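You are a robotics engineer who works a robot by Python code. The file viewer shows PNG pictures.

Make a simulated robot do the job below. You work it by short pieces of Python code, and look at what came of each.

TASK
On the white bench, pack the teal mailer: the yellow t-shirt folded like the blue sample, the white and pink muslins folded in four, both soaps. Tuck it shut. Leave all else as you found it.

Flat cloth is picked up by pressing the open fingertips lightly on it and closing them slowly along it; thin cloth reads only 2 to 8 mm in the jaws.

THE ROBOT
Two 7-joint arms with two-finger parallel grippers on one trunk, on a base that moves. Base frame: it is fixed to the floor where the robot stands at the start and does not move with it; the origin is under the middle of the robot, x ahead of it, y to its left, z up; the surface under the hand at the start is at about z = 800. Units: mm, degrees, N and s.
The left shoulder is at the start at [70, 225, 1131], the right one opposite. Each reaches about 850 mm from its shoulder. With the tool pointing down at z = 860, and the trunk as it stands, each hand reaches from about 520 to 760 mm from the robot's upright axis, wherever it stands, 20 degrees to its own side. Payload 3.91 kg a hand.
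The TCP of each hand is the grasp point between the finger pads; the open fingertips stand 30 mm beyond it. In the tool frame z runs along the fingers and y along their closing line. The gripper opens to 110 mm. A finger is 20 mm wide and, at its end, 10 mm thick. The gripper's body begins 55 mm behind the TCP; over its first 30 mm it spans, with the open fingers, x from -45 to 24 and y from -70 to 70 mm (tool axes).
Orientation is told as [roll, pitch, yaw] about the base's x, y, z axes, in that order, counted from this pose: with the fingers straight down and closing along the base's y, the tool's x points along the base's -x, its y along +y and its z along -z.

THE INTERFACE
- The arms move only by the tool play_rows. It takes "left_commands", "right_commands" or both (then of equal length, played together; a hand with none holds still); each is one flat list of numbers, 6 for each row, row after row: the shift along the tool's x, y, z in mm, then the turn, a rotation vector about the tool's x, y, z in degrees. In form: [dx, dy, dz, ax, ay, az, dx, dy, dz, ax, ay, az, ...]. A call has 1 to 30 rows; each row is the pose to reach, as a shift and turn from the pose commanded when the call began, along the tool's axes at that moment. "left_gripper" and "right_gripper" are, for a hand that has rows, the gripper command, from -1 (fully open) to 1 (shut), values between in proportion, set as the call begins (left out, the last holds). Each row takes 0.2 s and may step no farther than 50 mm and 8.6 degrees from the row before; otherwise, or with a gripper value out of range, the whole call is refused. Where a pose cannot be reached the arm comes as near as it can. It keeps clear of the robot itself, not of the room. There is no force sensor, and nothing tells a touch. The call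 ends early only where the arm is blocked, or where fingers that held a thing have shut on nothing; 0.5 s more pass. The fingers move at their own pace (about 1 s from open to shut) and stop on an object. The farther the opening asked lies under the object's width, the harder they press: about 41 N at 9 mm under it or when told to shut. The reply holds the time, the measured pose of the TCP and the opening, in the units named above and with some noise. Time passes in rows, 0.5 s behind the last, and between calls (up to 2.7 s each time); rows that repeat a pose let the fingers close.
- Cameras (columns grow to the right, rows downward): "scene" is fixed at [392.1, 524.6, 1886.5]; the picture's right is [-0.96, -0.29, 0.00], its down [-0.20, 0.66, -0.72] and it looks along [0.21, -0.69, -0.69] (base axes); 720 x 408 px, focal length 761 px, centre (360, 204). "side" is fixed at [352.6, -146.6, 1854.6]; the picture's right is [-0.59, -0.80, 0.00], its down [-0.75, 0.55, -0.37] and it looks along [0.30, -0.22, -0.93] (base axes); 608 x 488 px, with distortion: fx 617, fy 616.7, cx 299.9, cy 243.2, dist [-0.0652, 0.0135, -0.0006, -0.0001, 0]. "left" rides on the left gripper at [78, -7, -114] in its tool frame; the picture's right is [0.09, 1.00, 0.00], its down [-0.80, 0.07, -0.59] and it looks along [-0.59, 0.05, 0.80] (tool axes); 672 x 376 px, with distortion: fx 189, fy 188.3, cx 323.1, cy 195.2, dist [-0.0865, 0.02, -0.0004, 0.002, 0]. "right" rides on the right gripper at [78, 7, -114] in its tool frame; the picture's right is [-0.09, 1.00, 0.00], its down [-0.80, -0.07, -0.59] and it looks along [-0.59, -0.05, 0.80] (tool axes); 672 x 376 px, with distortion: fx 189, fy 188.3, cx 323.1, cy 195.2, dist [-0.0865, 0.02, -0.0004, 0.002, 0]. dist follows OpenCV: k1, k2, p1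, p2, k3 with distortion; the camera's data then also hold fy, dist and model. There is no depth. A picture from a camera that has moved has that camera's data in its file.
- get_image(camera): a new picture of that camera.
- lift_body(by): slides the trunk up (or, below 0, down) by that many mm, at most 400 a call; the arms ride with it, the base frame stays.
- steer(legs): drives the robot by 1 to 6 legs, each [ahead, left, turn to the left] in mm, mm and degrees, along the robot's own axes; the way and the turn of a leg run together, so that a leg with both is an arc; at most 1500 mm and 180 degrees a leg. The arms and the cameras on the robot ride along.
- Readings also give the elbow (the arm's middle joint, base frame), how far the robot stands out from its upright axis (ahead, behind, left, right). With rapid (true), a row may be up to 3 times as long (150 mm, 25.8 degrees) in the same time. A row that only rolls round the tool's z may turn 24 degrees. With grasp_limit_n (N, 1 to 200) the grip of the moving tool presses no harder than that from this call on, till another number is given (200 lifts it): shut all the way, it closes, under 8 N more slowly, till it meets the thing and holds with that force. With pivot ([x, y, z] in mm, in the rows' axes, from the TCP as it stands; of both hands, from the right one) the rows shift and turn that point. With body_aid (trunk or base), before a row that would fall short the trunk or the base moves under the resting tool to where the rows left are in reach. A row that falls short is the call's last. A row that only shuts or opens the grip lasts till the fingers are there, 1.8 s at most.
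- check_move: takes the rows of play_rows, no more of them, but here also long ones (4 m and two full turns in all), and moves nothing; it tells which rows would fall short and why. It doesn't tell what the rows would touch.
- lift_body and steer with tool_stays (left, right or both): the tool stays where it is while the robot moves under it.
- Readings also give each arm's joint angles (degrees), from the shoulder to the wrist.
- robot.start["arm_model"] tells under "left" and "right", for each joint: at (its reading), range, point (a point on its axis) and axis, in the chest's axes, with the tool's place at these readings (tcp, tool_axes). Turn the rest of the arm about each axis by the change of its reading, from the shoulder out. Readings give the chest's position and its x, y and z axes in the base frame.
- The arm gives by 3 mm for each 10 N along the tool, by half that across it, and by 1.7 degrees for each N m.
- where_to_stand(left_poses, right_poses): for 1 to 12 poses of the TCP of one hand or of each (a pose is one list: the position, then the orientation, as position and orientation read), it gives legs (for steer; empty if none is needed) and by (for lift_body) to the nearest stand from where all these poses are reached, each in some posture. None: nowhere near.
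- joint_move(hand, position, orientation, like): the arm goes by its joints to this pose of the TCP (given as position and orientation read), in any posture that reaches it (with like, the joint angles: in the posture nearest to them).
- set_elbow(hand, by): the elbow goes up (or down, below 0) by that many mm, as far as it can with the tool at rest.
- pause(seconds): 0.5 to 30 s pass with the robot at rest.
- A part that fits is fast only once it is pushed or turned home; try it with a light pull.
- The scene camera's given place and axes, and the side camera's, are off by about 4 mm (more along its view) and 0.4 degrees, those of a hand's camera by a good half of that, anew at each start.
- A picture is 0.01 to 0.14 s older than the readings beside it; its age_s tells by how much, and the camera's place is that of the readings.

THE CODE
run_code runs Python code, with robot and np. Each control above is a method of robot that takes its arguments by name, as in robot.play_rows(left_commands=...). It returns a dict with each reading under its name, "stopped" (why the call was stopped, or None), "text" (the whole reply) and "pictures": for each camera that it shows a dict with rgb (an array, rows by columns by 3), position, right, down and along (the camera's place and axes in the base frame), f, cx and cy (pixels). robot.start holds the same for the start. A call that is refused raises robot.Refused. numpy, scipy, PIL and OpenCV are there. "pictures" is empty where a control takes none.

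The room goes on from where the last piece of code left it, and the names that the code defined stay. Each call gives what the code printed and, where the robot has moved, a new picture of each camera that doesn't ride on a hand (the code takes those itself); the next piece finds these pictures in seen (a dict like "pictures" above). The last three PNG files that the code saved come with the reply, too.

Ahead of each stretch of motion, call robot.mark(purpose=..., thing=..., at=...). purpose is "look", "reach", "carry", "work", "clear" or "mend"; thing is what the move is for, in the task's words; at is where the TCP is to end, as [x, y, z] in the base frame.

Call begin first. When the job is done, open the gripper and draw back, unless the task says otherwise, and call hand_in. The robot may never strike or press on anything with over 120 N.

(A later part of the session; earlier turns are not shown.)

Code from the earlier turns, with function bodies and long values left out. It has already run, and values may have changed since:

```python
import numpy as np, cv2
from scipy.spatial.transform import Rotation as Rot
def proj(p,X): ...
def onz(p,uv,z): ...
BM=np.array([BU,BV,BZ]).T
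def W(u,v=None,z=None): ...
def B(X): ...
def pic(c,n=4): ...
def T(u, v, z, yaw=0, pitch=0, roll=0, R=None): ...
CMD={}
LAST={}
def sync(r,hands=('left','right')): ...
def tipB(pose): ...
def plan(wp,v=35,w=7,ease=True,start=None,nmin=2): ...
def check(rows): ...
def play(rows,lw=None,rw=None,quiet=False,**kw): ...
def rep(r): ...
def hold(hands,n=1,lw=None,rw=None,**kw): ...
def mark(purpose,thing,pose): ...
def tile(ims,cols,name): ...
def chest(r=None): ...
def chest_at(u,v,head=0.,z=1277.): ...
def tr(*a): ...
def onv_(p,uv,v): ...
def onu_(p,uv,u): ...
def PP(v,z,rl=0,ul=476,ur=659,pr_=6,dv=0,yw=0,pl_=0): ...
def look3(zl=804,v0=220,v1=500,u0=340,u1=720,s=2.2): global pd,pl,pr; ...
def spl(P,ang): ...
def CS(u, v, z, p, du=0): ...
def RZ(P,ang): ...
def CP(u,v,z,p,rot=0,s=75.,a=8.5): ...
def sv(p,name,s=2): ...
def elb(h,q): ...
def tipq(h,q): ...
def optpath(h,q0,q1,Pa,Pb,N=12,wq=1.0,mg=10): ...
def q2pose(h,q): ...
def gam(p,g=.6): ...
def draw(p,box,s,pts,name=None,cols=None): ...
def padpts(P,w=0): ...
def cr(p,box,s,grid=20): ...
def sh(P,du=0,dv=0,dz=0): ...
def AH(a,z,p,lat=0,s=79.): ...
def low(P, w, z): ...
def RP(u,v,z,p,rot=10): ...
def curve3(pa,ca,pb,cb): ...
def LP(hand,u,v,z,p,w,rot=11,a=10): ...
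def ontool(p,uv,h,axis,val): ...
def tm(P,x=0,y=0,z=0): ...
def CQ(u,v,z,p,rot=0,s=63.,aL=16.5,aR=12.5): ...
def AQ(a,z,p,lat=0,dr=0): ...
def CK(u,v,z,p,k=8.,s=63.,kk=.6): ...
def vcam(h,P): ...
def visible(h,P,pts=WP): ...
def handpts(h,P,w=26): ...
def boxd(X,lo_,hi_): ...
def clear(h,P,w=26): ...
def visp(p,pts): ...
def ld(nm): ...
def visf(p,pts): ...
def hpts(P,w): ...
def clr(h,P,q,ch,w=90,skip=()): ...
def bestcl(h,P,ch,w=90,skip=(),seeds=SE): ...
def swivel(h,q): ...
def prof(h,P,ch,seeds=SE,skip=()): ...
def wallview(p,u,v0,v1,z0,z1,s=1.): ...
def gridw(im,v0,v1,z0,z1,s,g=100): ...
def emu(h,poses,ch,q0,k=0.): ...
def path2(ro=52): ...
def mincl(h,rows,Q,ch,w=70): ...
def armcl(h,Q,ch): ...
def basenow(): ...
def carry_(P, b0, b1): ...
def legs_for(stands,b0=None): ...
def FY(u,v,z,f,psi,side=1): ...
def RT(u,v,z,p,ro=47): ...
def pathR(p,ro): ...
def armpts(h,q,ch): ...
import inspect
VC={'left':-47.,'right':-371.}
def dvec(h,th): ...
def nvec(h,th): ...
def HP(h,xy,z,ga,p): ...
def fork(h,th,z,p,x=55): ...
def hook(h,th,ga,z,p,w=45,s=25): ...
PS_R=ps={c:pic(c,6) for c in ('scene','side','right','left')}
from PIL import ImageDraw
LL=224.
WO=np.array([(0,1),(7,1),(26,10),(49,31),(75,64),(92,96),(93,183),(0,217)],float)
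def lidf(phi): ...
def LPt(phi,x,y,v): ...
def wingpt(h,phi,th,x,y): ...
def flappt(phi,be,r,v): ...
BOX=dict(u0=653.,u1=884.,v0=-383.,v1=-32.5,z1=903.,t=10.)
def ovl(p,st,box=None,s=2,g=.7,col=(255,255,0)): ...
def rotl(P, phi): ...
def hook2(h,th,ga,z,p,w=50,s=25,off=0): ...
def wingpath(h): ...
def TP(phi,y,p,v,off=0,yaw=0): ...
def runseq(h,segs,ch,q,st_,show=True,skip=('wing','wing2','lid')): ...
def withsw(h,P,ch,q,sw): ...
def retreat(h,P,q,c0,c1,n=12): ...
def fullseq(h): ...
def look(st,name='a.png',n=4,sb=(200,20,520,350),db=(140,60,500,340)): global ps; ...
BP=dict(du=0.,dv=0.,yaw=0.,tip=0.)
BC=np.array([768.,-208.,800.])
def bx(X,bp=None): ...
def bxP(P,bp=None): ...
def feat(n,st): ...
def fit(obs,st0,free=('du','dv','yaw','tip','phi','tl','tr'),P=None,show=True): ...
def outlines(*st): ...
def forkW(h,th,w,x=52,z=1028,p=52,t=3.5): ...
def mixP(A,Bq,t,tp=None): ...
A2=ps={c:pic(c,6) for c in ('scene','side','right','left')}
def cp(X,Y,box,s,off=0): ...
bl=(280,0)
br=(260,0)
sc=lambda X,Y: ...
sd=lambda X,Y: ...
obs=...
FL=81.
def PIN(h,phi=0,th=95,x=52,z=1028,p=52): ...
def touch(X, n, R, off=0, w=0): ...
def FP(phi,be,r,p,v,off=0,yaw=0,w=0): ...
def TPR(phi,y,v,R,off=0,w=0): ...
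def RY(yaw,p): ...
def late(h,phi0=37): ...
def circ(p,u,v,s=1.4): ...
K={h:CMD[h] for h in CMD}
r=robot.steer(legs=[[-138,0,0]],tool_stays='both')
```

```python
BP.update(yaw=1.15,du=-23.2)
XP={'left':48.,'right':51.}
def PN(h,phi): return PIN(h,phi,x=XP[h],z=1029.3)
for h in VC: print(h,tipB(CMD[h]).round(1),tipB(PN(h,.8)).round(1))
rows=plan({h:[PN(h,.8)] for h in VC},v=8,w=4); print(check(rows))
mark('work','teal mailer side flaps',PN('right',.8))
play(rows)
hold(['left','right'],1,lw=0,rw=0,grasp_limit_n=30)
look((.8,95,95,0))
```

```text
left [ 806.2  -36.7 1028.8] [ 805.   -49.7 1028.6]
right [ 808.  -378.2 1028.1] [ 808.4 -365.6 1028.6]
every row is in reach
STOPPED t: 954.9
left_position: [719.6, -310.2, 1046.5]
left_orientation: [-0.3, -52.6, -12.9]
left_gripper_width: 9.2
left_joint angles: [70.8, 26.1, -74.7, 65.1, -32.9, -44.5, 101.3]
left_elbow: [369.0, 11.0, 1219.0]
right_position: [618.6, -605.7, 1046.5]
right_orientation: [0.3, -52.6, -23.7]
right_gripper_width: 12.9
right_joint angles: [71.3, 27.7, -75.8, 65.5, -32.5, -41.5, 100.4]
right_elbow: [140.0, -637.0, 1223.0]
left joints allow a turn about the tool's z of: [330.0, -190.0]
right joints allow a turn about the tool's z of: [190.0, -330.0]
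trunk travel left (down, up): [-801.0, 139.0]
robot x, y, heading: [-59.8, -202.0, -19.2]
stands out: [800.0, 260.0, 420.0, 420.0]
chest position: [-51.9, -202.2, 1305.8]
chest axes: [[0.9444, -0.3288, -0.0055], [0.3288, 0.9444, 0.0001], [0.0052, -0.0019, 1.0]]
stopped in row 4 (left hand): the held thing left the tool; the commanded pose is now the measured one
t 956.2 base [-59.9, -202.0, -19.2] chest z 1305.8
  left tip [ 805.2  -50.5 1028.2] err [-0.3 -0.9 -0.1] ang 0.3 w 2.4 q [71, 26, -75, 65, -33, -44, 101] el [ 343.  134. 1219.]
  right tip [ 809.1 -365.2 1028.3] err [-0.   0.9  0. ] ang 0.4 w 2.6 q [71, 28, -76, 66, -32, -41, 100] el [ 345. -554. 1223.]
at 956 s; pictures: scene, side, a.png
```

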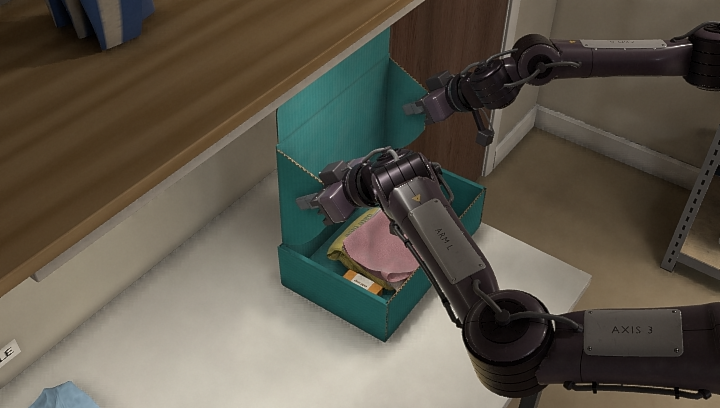

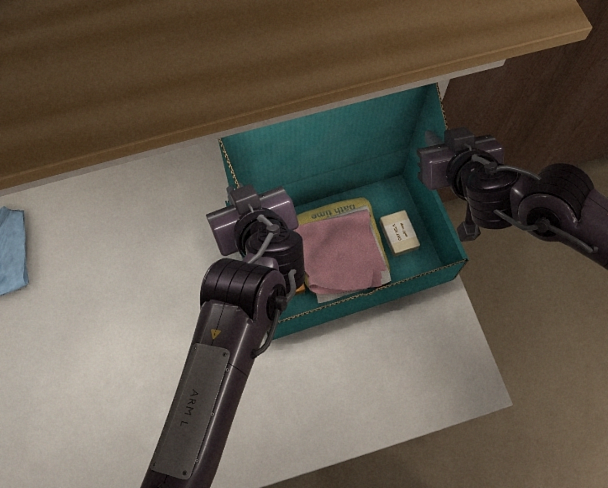

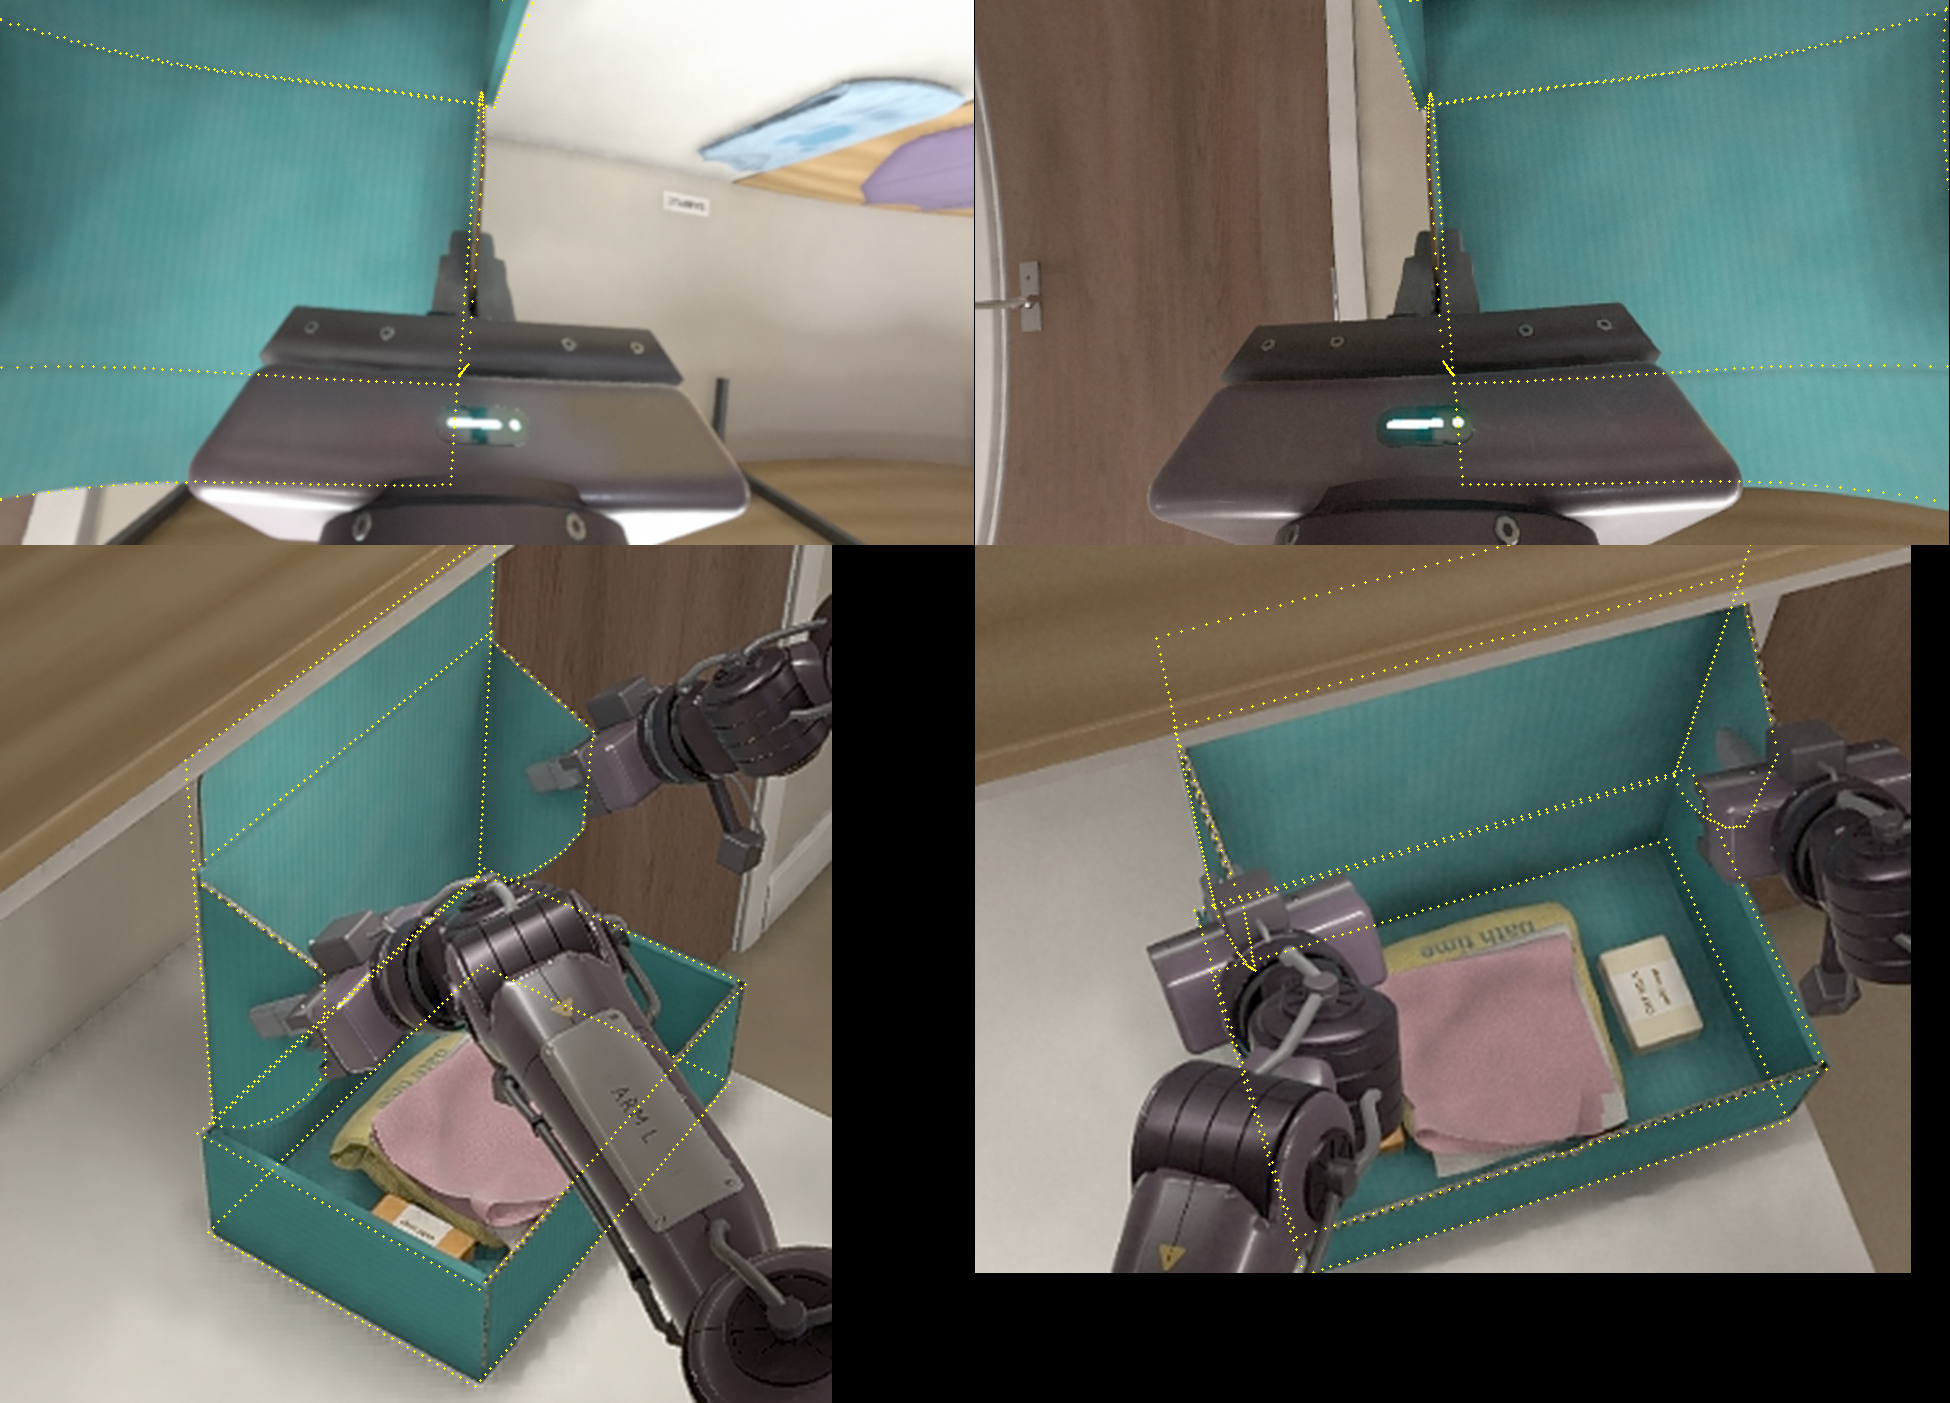

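```python
G={h:[PN(h,f) for f in (5,12,20,29,38)] for h in VC}
rows=plan(G,v=14,w=4); print(len(rows['left']),check(rows))
mark('work','teal mailer lid',G['right'][-1])
play(rows)
look((38,95,95,0))
```

```text
11 every row is in reach
t 958.9 base [-59.8, -202.0, -19.2] chest z 1305.3
  left tip [739.6 -51.5 975.5] err [-0.2 -0.5  2.2] ang 0.4 w 2.6 q [66, 24, -124, 66, 54, -52, 86] el [ 334.  124. 1183.]
  right tip [ 743.  -366.8  971.8] err [-0.8  0.1  0.3] ang 0.5 w 2.6 q [63, 26, -119, 66, 54, -46, 82] el [ 325. -547. 1171.]
at 959 s; pictures: scene, side, a.png
```

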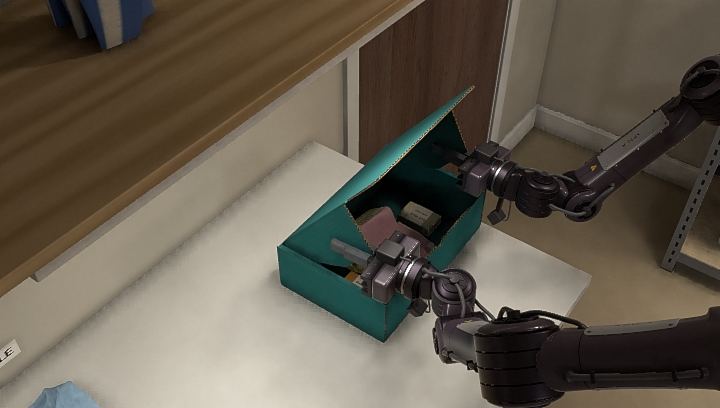

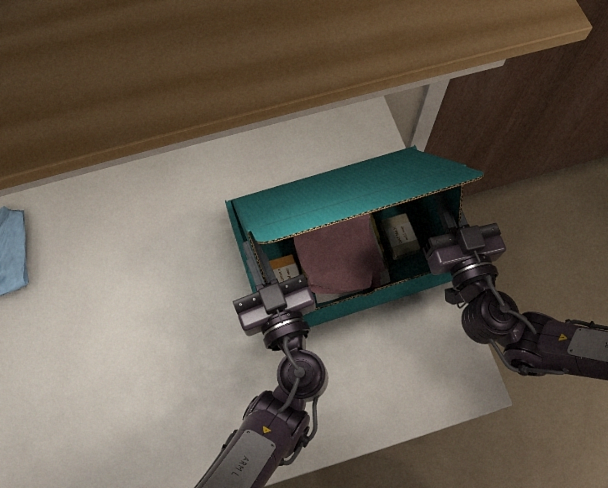

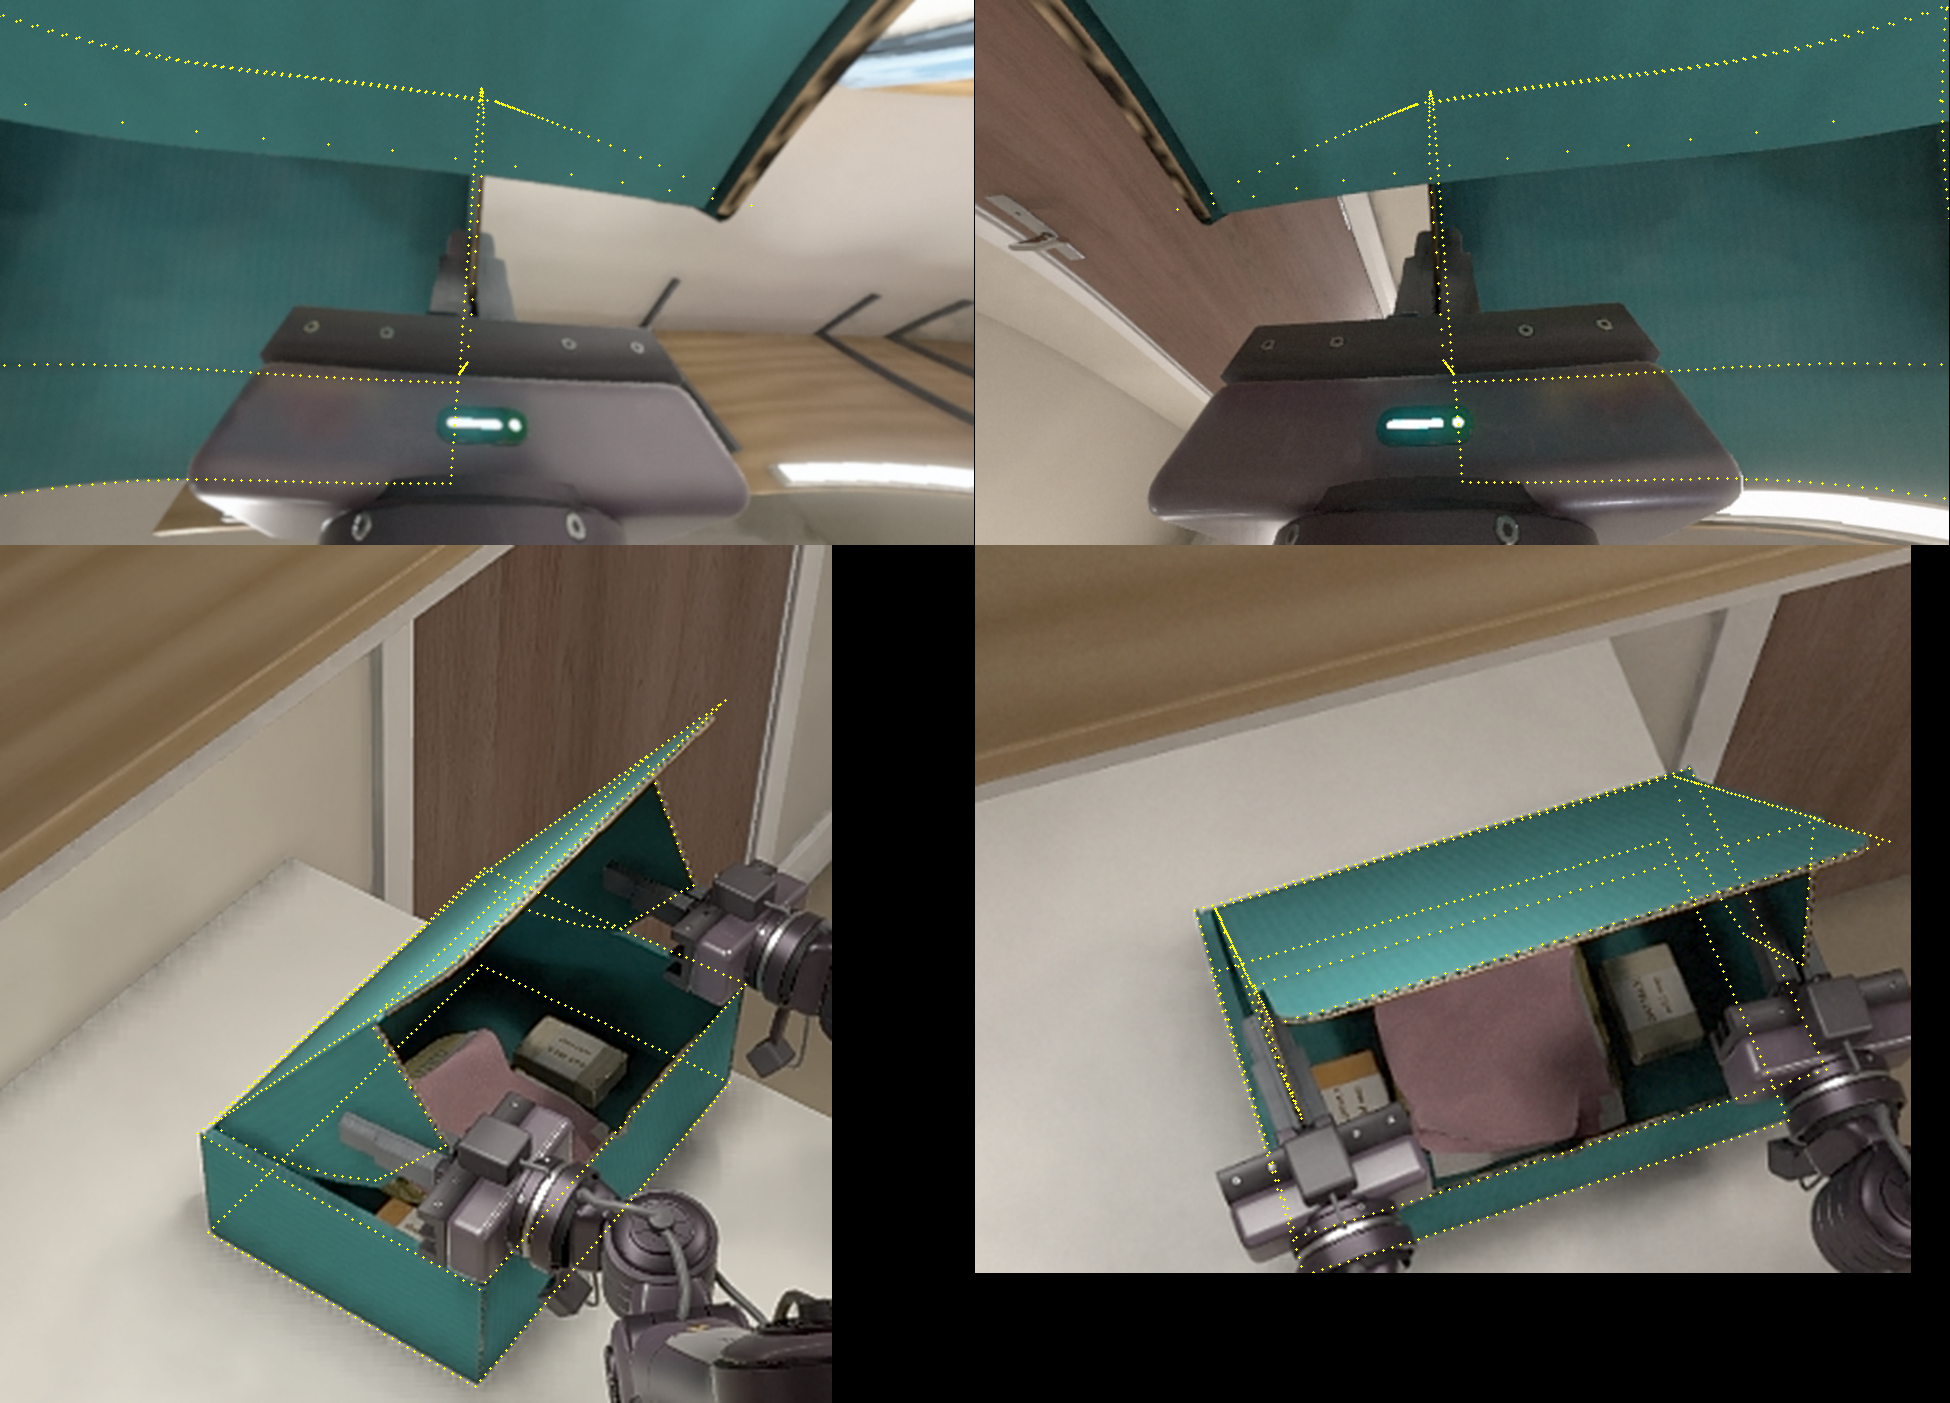

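```python
A3=ps={c:pic(c,6) for c in ('scene','side','right','left')}
tile([cr(gam(ps['scene'],.6),(260,70,500,350),3.9),cr(gam(ps['side'],.6),(210,130,500,345),3.3)],2,'a.png')
tile([cr(gam(ps['left'],.6),(420,60,580,180),6),cr(gam(ps['right'],.6),(80,60,240,180),6)],2,'b.png')
```

```text
at 959 s; pictures: a.png, b.png
```

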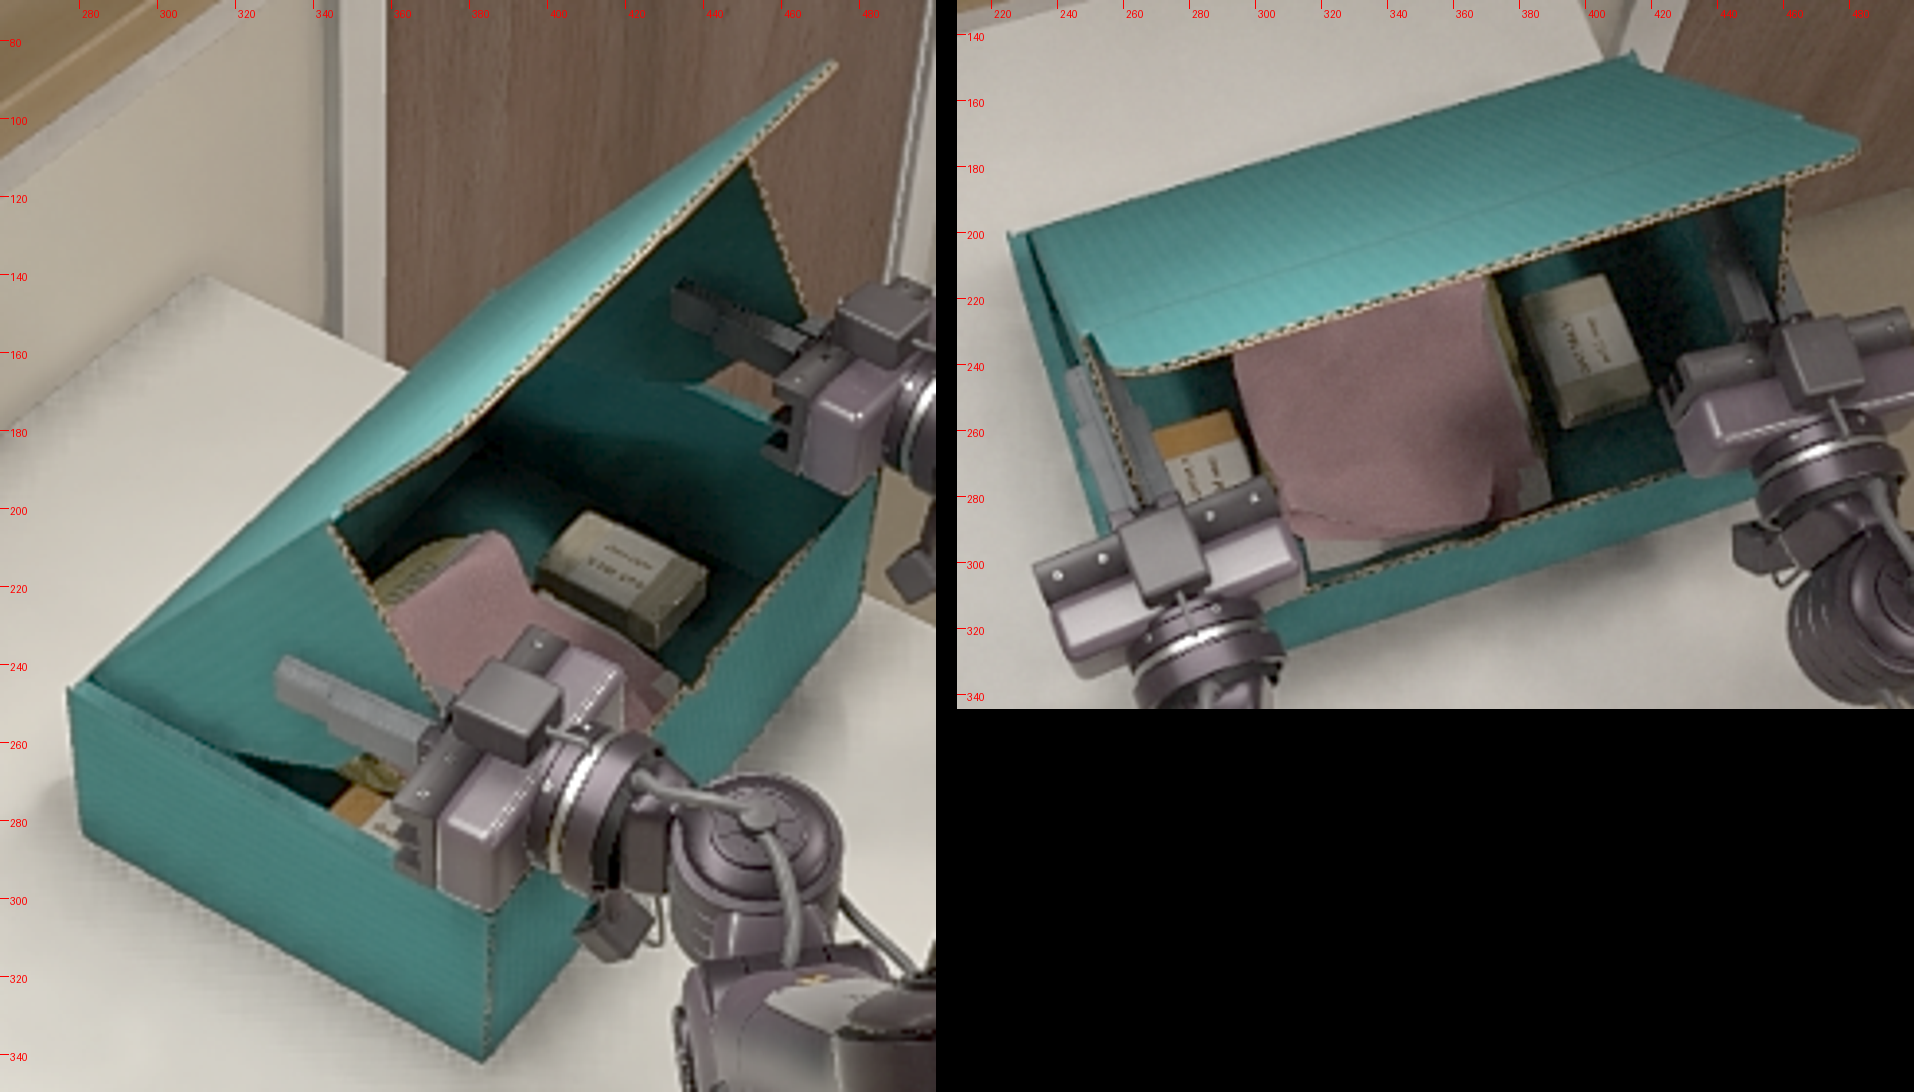

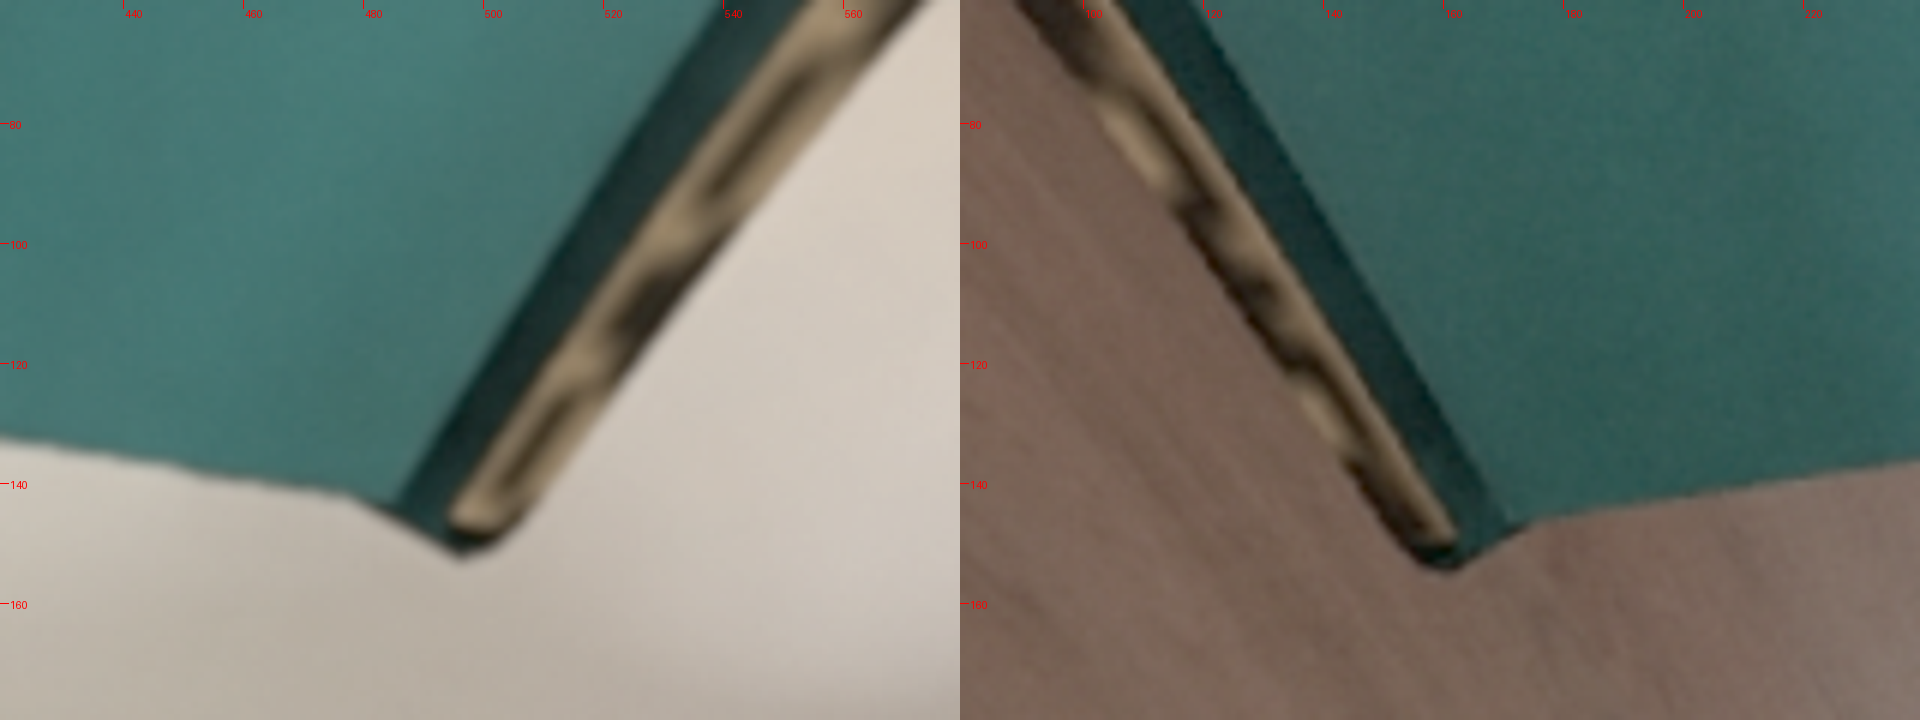

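```python
sc=lambda X,Y:cp(X,Y,(260,70),3.9); sd=lambda X,Y:cp(X,Y,(210,130),3.3,957)
lf=lambda X,Y:cp(X,Y,(420,60),6); rt=lambda X,Y:cp(X,Y,(80,60),6,960)
print('FL top',tr((ps['left'],lf(480,540)),(ps['scene'],sc(490,911))))
print('FL top on z',[B(onz(ps['left'],lf(480,540),z)).round(1) for z in (901,903,905)],'front wall top',[B(onz(ps['left'],lf(385,505),z)).round(1) for z in (901,903)])
print('FR top on z',[B(onz(ps['right'],rt(1437,560),z)).round(1) for z in (901,903,905)],[B(onz(ps['right'],rt(1515,524),z)).round(1) for z in (901,903)])
print('model',[bx(feat(n,(38,95,95,0))).round(1) for n in ('FLt','FRt','BLt','BRt','CL','CR','WLr')])
print('BLt',tr((ps['scene'],sc(68,690)),(ps['side'],sd(1008,233))))
print('WLr',tr((ps['scene'],sc(331,519)),(ps['side'],sd(1083,335))))
print('FLb',B(onz(ps['scene'],sc(484,1062),800)).round(1),'BLb',B(onz(ps['scene'],sc(83,832),800)).round(1))
print('crease',[np.round(onv_(ps['side'],sd(1803,116),-369),1),np.round(onv_(ps['side'],sd(1086,333),-45),1)])
print('flap tip', tr((ps['scene'],sc(835,66)),(ps['side'],sd(1856,152))), bx(flappt(38,0,81,-360)).round(1))
```

```text
[626. -39. 905.] [0.7, 0.7] from hand 354
FL top None
FL top on z [array([612.4, -56.7, 901. ]), array([619.4, -47.7, 903. ]), array([626.4, -38.7, 905. ])] front wall top [array([613.5, -57.5, 901. ]), array([621.1, -48.9, 903. ])]
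FR top on z [array([ 618.7, -367.1,  901. ]), array([ 625.5, -374.7,  903. ]), array([ 632.3, -382.3,  905. ])] [array([ 620.2, -366.6,  901. ]), array([ 627.5, -374. ,  903. ])]
model [array([626.3, -36.1, 903. ]), array([ 633.3, -386.6,  903. ]), array([857.3, -31.5, 903. ]), array([ 864.3, -381.9,  903. ]), array([ 716.6,  -47.3, 1080.5]), array([ 723.1, -371.8, 1080.5]), array([ 720.9,  -47.2, 1075. ])]
[856. -33. 902.] [0.8, 0.8] from hand 359
BLt None
[ 716.  -49. 1076.] [0.1, 0.1] from hand 336
WLr None
FLb [626.4 -39.7 800. ] BLb [857.1 -34.9 800. ]
crease [array([ 718.5, -369. , 1091.4]), array([ 656.7,  -45. , 1213.7])]
[ 678. -365. 1132.] [0.9, 0.9] from hand 173
flap tip None [ 673.1 -362.8 1144.3]
at 959 s; pictures: none, as the robot has not moved
```

```python
from scipy.spatial import cKDTree
BOX.update(z1=904.5); BP.update(du=-23.3,dv=-2.,yaw=1.0)
def cloud(phi,tl,trr,be,parts=('lid','flap','wl','wr','box')):
    L={}
    vs=np.linspace(VC['right'],VC['left'],66)
    if 'lid' in parts: L['lid']=[LPt(phi,0,y,v) for y in np.linspace(0,LL,46) for v in vs]
    if 'flap' in parts: L['flap']=[flappt(phi,be,r,v) for r in np.linspace(0,FL,18) for v in vs]
    for k,h,th in (('wl','left',tl),('wr','right',trr)):
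        if k in parts: L[k]=[wingpt(h,phi,th,x,y) for x in np.linspace(0,93,20) for y in np.linspace(np.interp(x,WO[:6,0],WO[:6,1]),217-x*34/93,30)]
    if 'box' in parts:
        b=BOX; zs=np.linspace(800,b['z1'],22)
        L['box']=[(u,v,z) for u in (b['u0'],b['u1']) for v in np.linspace(b['v0'],b['v1'],70) for z in zs]+[(u,v,z) for v in (b['v0'],b['v1']) for u in np.linspace(b['u0'],b['u1'],46) for z in zs]
    Rz=Rot.from_euler('z',BP['yaw'],degrees=True)
    return {k:cKDTree(BC+Rz.apply(np.array(x)-BC)+[BP['du'],BP['dv'],0]) for k,x in L.items()}
def hdense(P,w):
    def boxp(x0,x1,y0,y1,z0,z1,s=8):
        return np.array(np.meshgrid(*[np.linspace(a,b,max(2,int((b-a)/s)+1)) for a,b in ((x0,x1),(y0,y1),(z0,z1))])).reshape(3,-1).T
    D={'fing':np.r_[boxp(-10,10,w/2,w/2+9,5,30,5),boxp(-10,10,-w/2-9,-w/2,5,30,5),boxp(-11,11,w/2,w/2+17,-55,5,6),boxp(-11,11,-w/2-17,-w/2,-55,5,6)],
       'body':np.r_[boxp(-45,24,-70,70,-100,-55),boxp(-45,45,-45,45,-150,-100,12),boxp(-62,-45,-20,20,-105,-62)],'cam':boxp(62,100,-24,24,-138,-98)}
    return {k:B(P[0]+x@P[1].T) for k,x in D.items()}
def gaps(P,w,C):
    H=hdense(P,w); return {a:min((round(float(t.query(x)[0].min()),1),k) for k,t in C.items()) for a,x in H.items()}
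def hh(P,w,P2,w2):
    a=np.vstack(list(hdense(P,w).values())); b=np.vstack(list(hdense(P2,w2).values())); return round(float(cKDTree(a).query(b)[0].min()))
VP=-195
e=CMD['right']; C=cloud(38,95,88,1)
R1=[tm(e,0,0,-52),T(640,-345,1030,R=RY(8,78)),T(622,-290,1120,R=RY(19,64)),T(655,-225,1172,R=RY(26,54)),FP(38,1,62,50,VP,off=7,yaw=27)]
rows=plan({'right':R1},v=36,w=7); print(len(rows['right']),check(rows))
Q=emu('right',rows['right'],chest(),np.array(LAST['r']['right_joint angles']))
for P,(q,er) in zip(rows['right'],Q): print(tipB(P).round(),q.round().astype(int),round(er,1),gaps(P,12,C),hh(P,12,CMD['left'],3),clr('right',P,q,chest(),12,skip=('wing','wing2','lid','box')))
print('fold')
q=Q[-1][0]
for b in (0,15,30,45,60,75,88):
    P=FP(38,b,60,50+b*.12,VP,yaw=27); q,er=emu('right',[P],chest(),q)[0]; C=cloud(38,95,88,b)
    print(b,tipB(P).round(),q.round().astype(int),gaps(P,0,C),hh(P,0,CMD['left'],3),'left',gaps(CMD['left'],3,{'flap':C['flap']}))
```

```text
13 every row is in reach
[ 731. -367.  971.] [  63   27 -120   68   56  -47   81] 0.2 {'fing': (1.7, 'wr'), 'body': (29.4, 'wr'), 'cam': (27.7, 'box')} 156 (110, 'bench-arm')
[ 699. -365.  972.] [  63   28 -123   74   64  -49   75] 0.0 {'fing': (3.4, 'wr'), 'body': (46.3, 'box'), 'cam': (59.4, 'box')} 156 (103, 'bench-arm')
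[ 672. -361.  980.] [  65   32 -125   83   67  -50   70] 0.0 {'fing': (2.7, 'wr'), 'body': (71.3, 'box'), 'cam': (89.8, 'box')} 158 (116, 'bench-arm')
[ 650. -352. 1009.] [  73   42 -125   99   56  -49   70] 0.0 {'fing': (27.8, 'wr'), 'body': (110.1, 'wr'), 'cam': (123.4, 'box')} 169 (175, 'bench-arm')
[ 637. -342. 1038.] [  79   49 -123  110   39  -48   75] 0.0 {'fing': (54.6, 'wr'), 'body': (108.1, 'flap'), 'cam': (152.1, 'box')} 175 (232, 'bench-arm')
[ 629. -327. 1067.] [  84   54 -117  116   19  -48   85] 0.0 {'fing': (69.7, 'flap'), 'body': (98.2, 'flap'), 'cam': (181.4, 'box')} 179 (247, 'shelf-hand')
[ 624. -308. 1097.] [  88   56 -108  119   -4  -46   98] 0.0 {'fing': (54.0, 'flap'), 'body': (93.5, 'flap'), 'cam': (185.8, 'flap')} 177 (214, 'shelf-hand')
[ 622. -288. 1122.] [  91   54 -101  119  -24  -42  110] 0.0 {'fing': (41.0, 'flap'), 'body': (96.1, 'flap'), 'cam': (176.6, 'flap')} 172 (184, 'shelf-hand')
[ 630. -263. 1148.] [ 95  48 -95 115 -38 -36 119] 0.1 {'fing': (32.6, 'flap'), 'body': (95.6, 'flap'), 'cam': (164.1, 'flap')} 169 (150, 'shelf-hand')
[ 645. -237. 1168.] [ 98  41 -92 108 -46 -29 122] 0.1 {'fing': (28.3, 'flap'), 'body': (89.4, 'flap'), 'cam': (149.9, 'flap')} 169 (116, 'shelf-hand')
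[ 664. -217. 1170.] [ 99  36 -92 100 -49 -24 121] 0.0 {'fing': (18.8, 'flap'), 'body': (76.4, 'flap'), 'cam': (132.3, 'flap')} 160 (97, 'shelf-hand')
[ 687. -202. 1152.] [ 97  30 -93  92 -47 -21 118] 0.0 {'fing': (4.5, 'flap'), 'body': (49.1, 'flap'), 'cam': (103.1, 'flap')} 139 (100, 'shelf-hand')
[ 697. -198. 1142.] [ 97  29 -93  88 -46 -20 116] 0.3 {'fing': (4.2, 'flap'), 'body': (36.6, 'flap'), 'cam': (90.2, 'flap')} 130 (102, 'shelf-hand')
fold
0 [ 694. -198. 1136.] [ 96  29 -94  89 -46 -20 116] {'fing': (1.7, 'flap'), 'body': (32.5, 'flap'), 'cam': (92.2, 'flap')} 128 left {'fing': (95.2, 'flap'), 'body': (80.5, 'flap'), 'cam': (196.8, 'flap')}
15 [ 680. -198. 1127.] [ 95  31 -94  94 -43 -24 116] {'fing': (1.8, 'flap'), 'body': (35.7, 'flap'), 'cam': (92.5, 'flap')} 119 left {'fing': (95.2, 'flap'), 'body': (75.9, 'flap'), 'cam': (196.8, 'flap')}
30 [ 669. -198. 1115.] [ 93  33 -96  98 -39 -27 116] {'fing': (1.9, 'flap'), 'body': (39.1, 'flap'), 'cam': (94.4, 'flap')} 108 left {'fing': (95.2, 'flap'), 'body': (66.2, 'flap'), 'cam': (194.0, 'flap')}
45 [ 661. -198. 1099.] [ 91  35 -98 100 -34 -30 113] {'fing': (2.3, 'flap'), 'body': (42.1, 'flap'), 'cam': (96.9, 'flap')} 95 left {'fing': (95.2, 'flap'), 'body': (52.0, 'flap'), 'cam': (178.9, 'flap')}
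60 [ 659. -198. 1082.] [  89   36 -100  101  -28  -33  110] {'fing': (1.7, 'flap'), 'body': (45.4, 'flap'), 'cam': (100.0, 'flap')} 84 left {'fing': (85.8, 'flap'), 'body': (33.1, 'flap'), 'cam': (158.0, 'flap')}
75 [ 661. -198. 1066.] [  87   36 -102  101  -21  -34  106] {'fing': (2.4, 'flap'), 'body': (49.0, 'flap'), 'cam': (103.9, 'flap')} 75 left {'fing': (65.0, 'flap'), 'body': (12.7, 'flap'), 'cam': (138.9, 'flap')}
88 [ 666. -198. 1052.] [  85   35 -104   99  -15  -34  103] {'fing': (2.0, 'flap'), 'body': (51.6, 'flap'), 'cam': (107.2, 'flap')} 70 left {'fing': (47.8, 'flap'), 'body': (4.3, 'flap'), 'cam': (125.7, 'flap')}
at 959 s; pictures: scene, side
```

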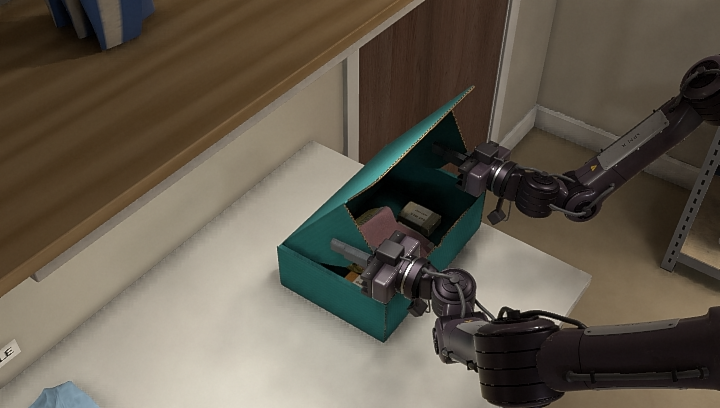

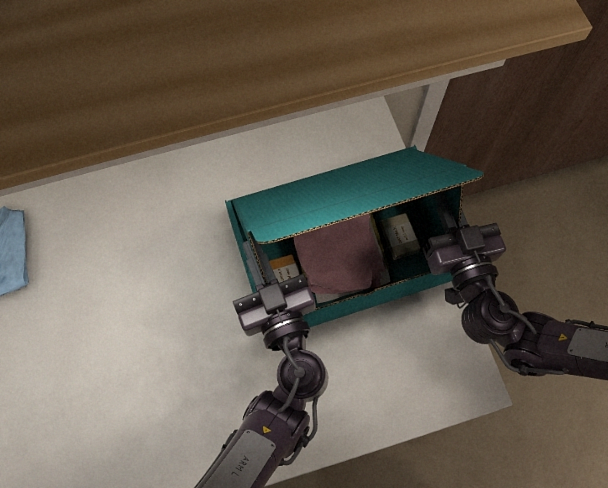

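```python
VP=-188
R1=[tm(e,0,0,-52),T(640,-345,1030,R=RY(8,78)),T(622,-290,1120,R=RY(19,64)),T(657,-222,1176,R=RY(25,53)),FP(38,1,62,48,VP,off=9,yaw=25,w=30)]
rows=plan({'right':R1},v=36,w=7); print(len(rows['right']),check(rows))
C=cloud(38,95,88,1); print([gaps(P,30,C)['fing'] for P in rows['right']])
mark('reach','teal mailer tuck flap',R1[-1])
hold(['right'],1,rw=30)
play(rows)
look((38,95,88,0),sb=(240,20,560,350),db=(160,90,520,370))
```

```text
14 every row is in reach
[(3.6, 'wr'), (3.6, 'wr'), (2.0, 'wr'), (21.3, 'wr'), (45.5, 'wr'), (68.1, 'wr'), (57.9, 'flap'), (42.9, 'flap'), (32.8, 'flap'), (29.7, 'flap'), (26.8, 'flap'), (20.9, 'flap'), (8.7, 'flap'), (9.0, 'flap')]
t 960.1 base [-59.9, -202.0, -19.2] chest z 1305.2
  left tip [739.2 -51.2 974.8] err [-0.6 -0.1  1.5] ang 0.4 w 2.6 q [66, 23, -124, 66, 54, -52, 86] el [ 333.  122. 1182.]
  right tip [ 743.  -366.7  971.6] err [-0.8  0.2  0.1] ang 0.3 w 29.6 q [63, 26, -119, 66, 55, -46, 82] el [ 326. -546. 1170.]
t 963.4 base [-59.9, -202.0, -19.2] chest z 1305.9
  left tip [739.2 -51.4 974.6] err [-0.6 -0.3  1.3] ang 0.3 w 2.6 q [66, 23, -124, 66, 54, -52, 86] el [ 334.  121. 1182.]
  right tip [ 701.7 -190.7 1145.7] err [-0.2  0.  -0.3] ang 0.3 w 29.6 q [96, 25, -89, 85, -52, -21, 118] el [ 362. -539. 1333.]
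at 963 s; pictures: scene, side, a.png
```

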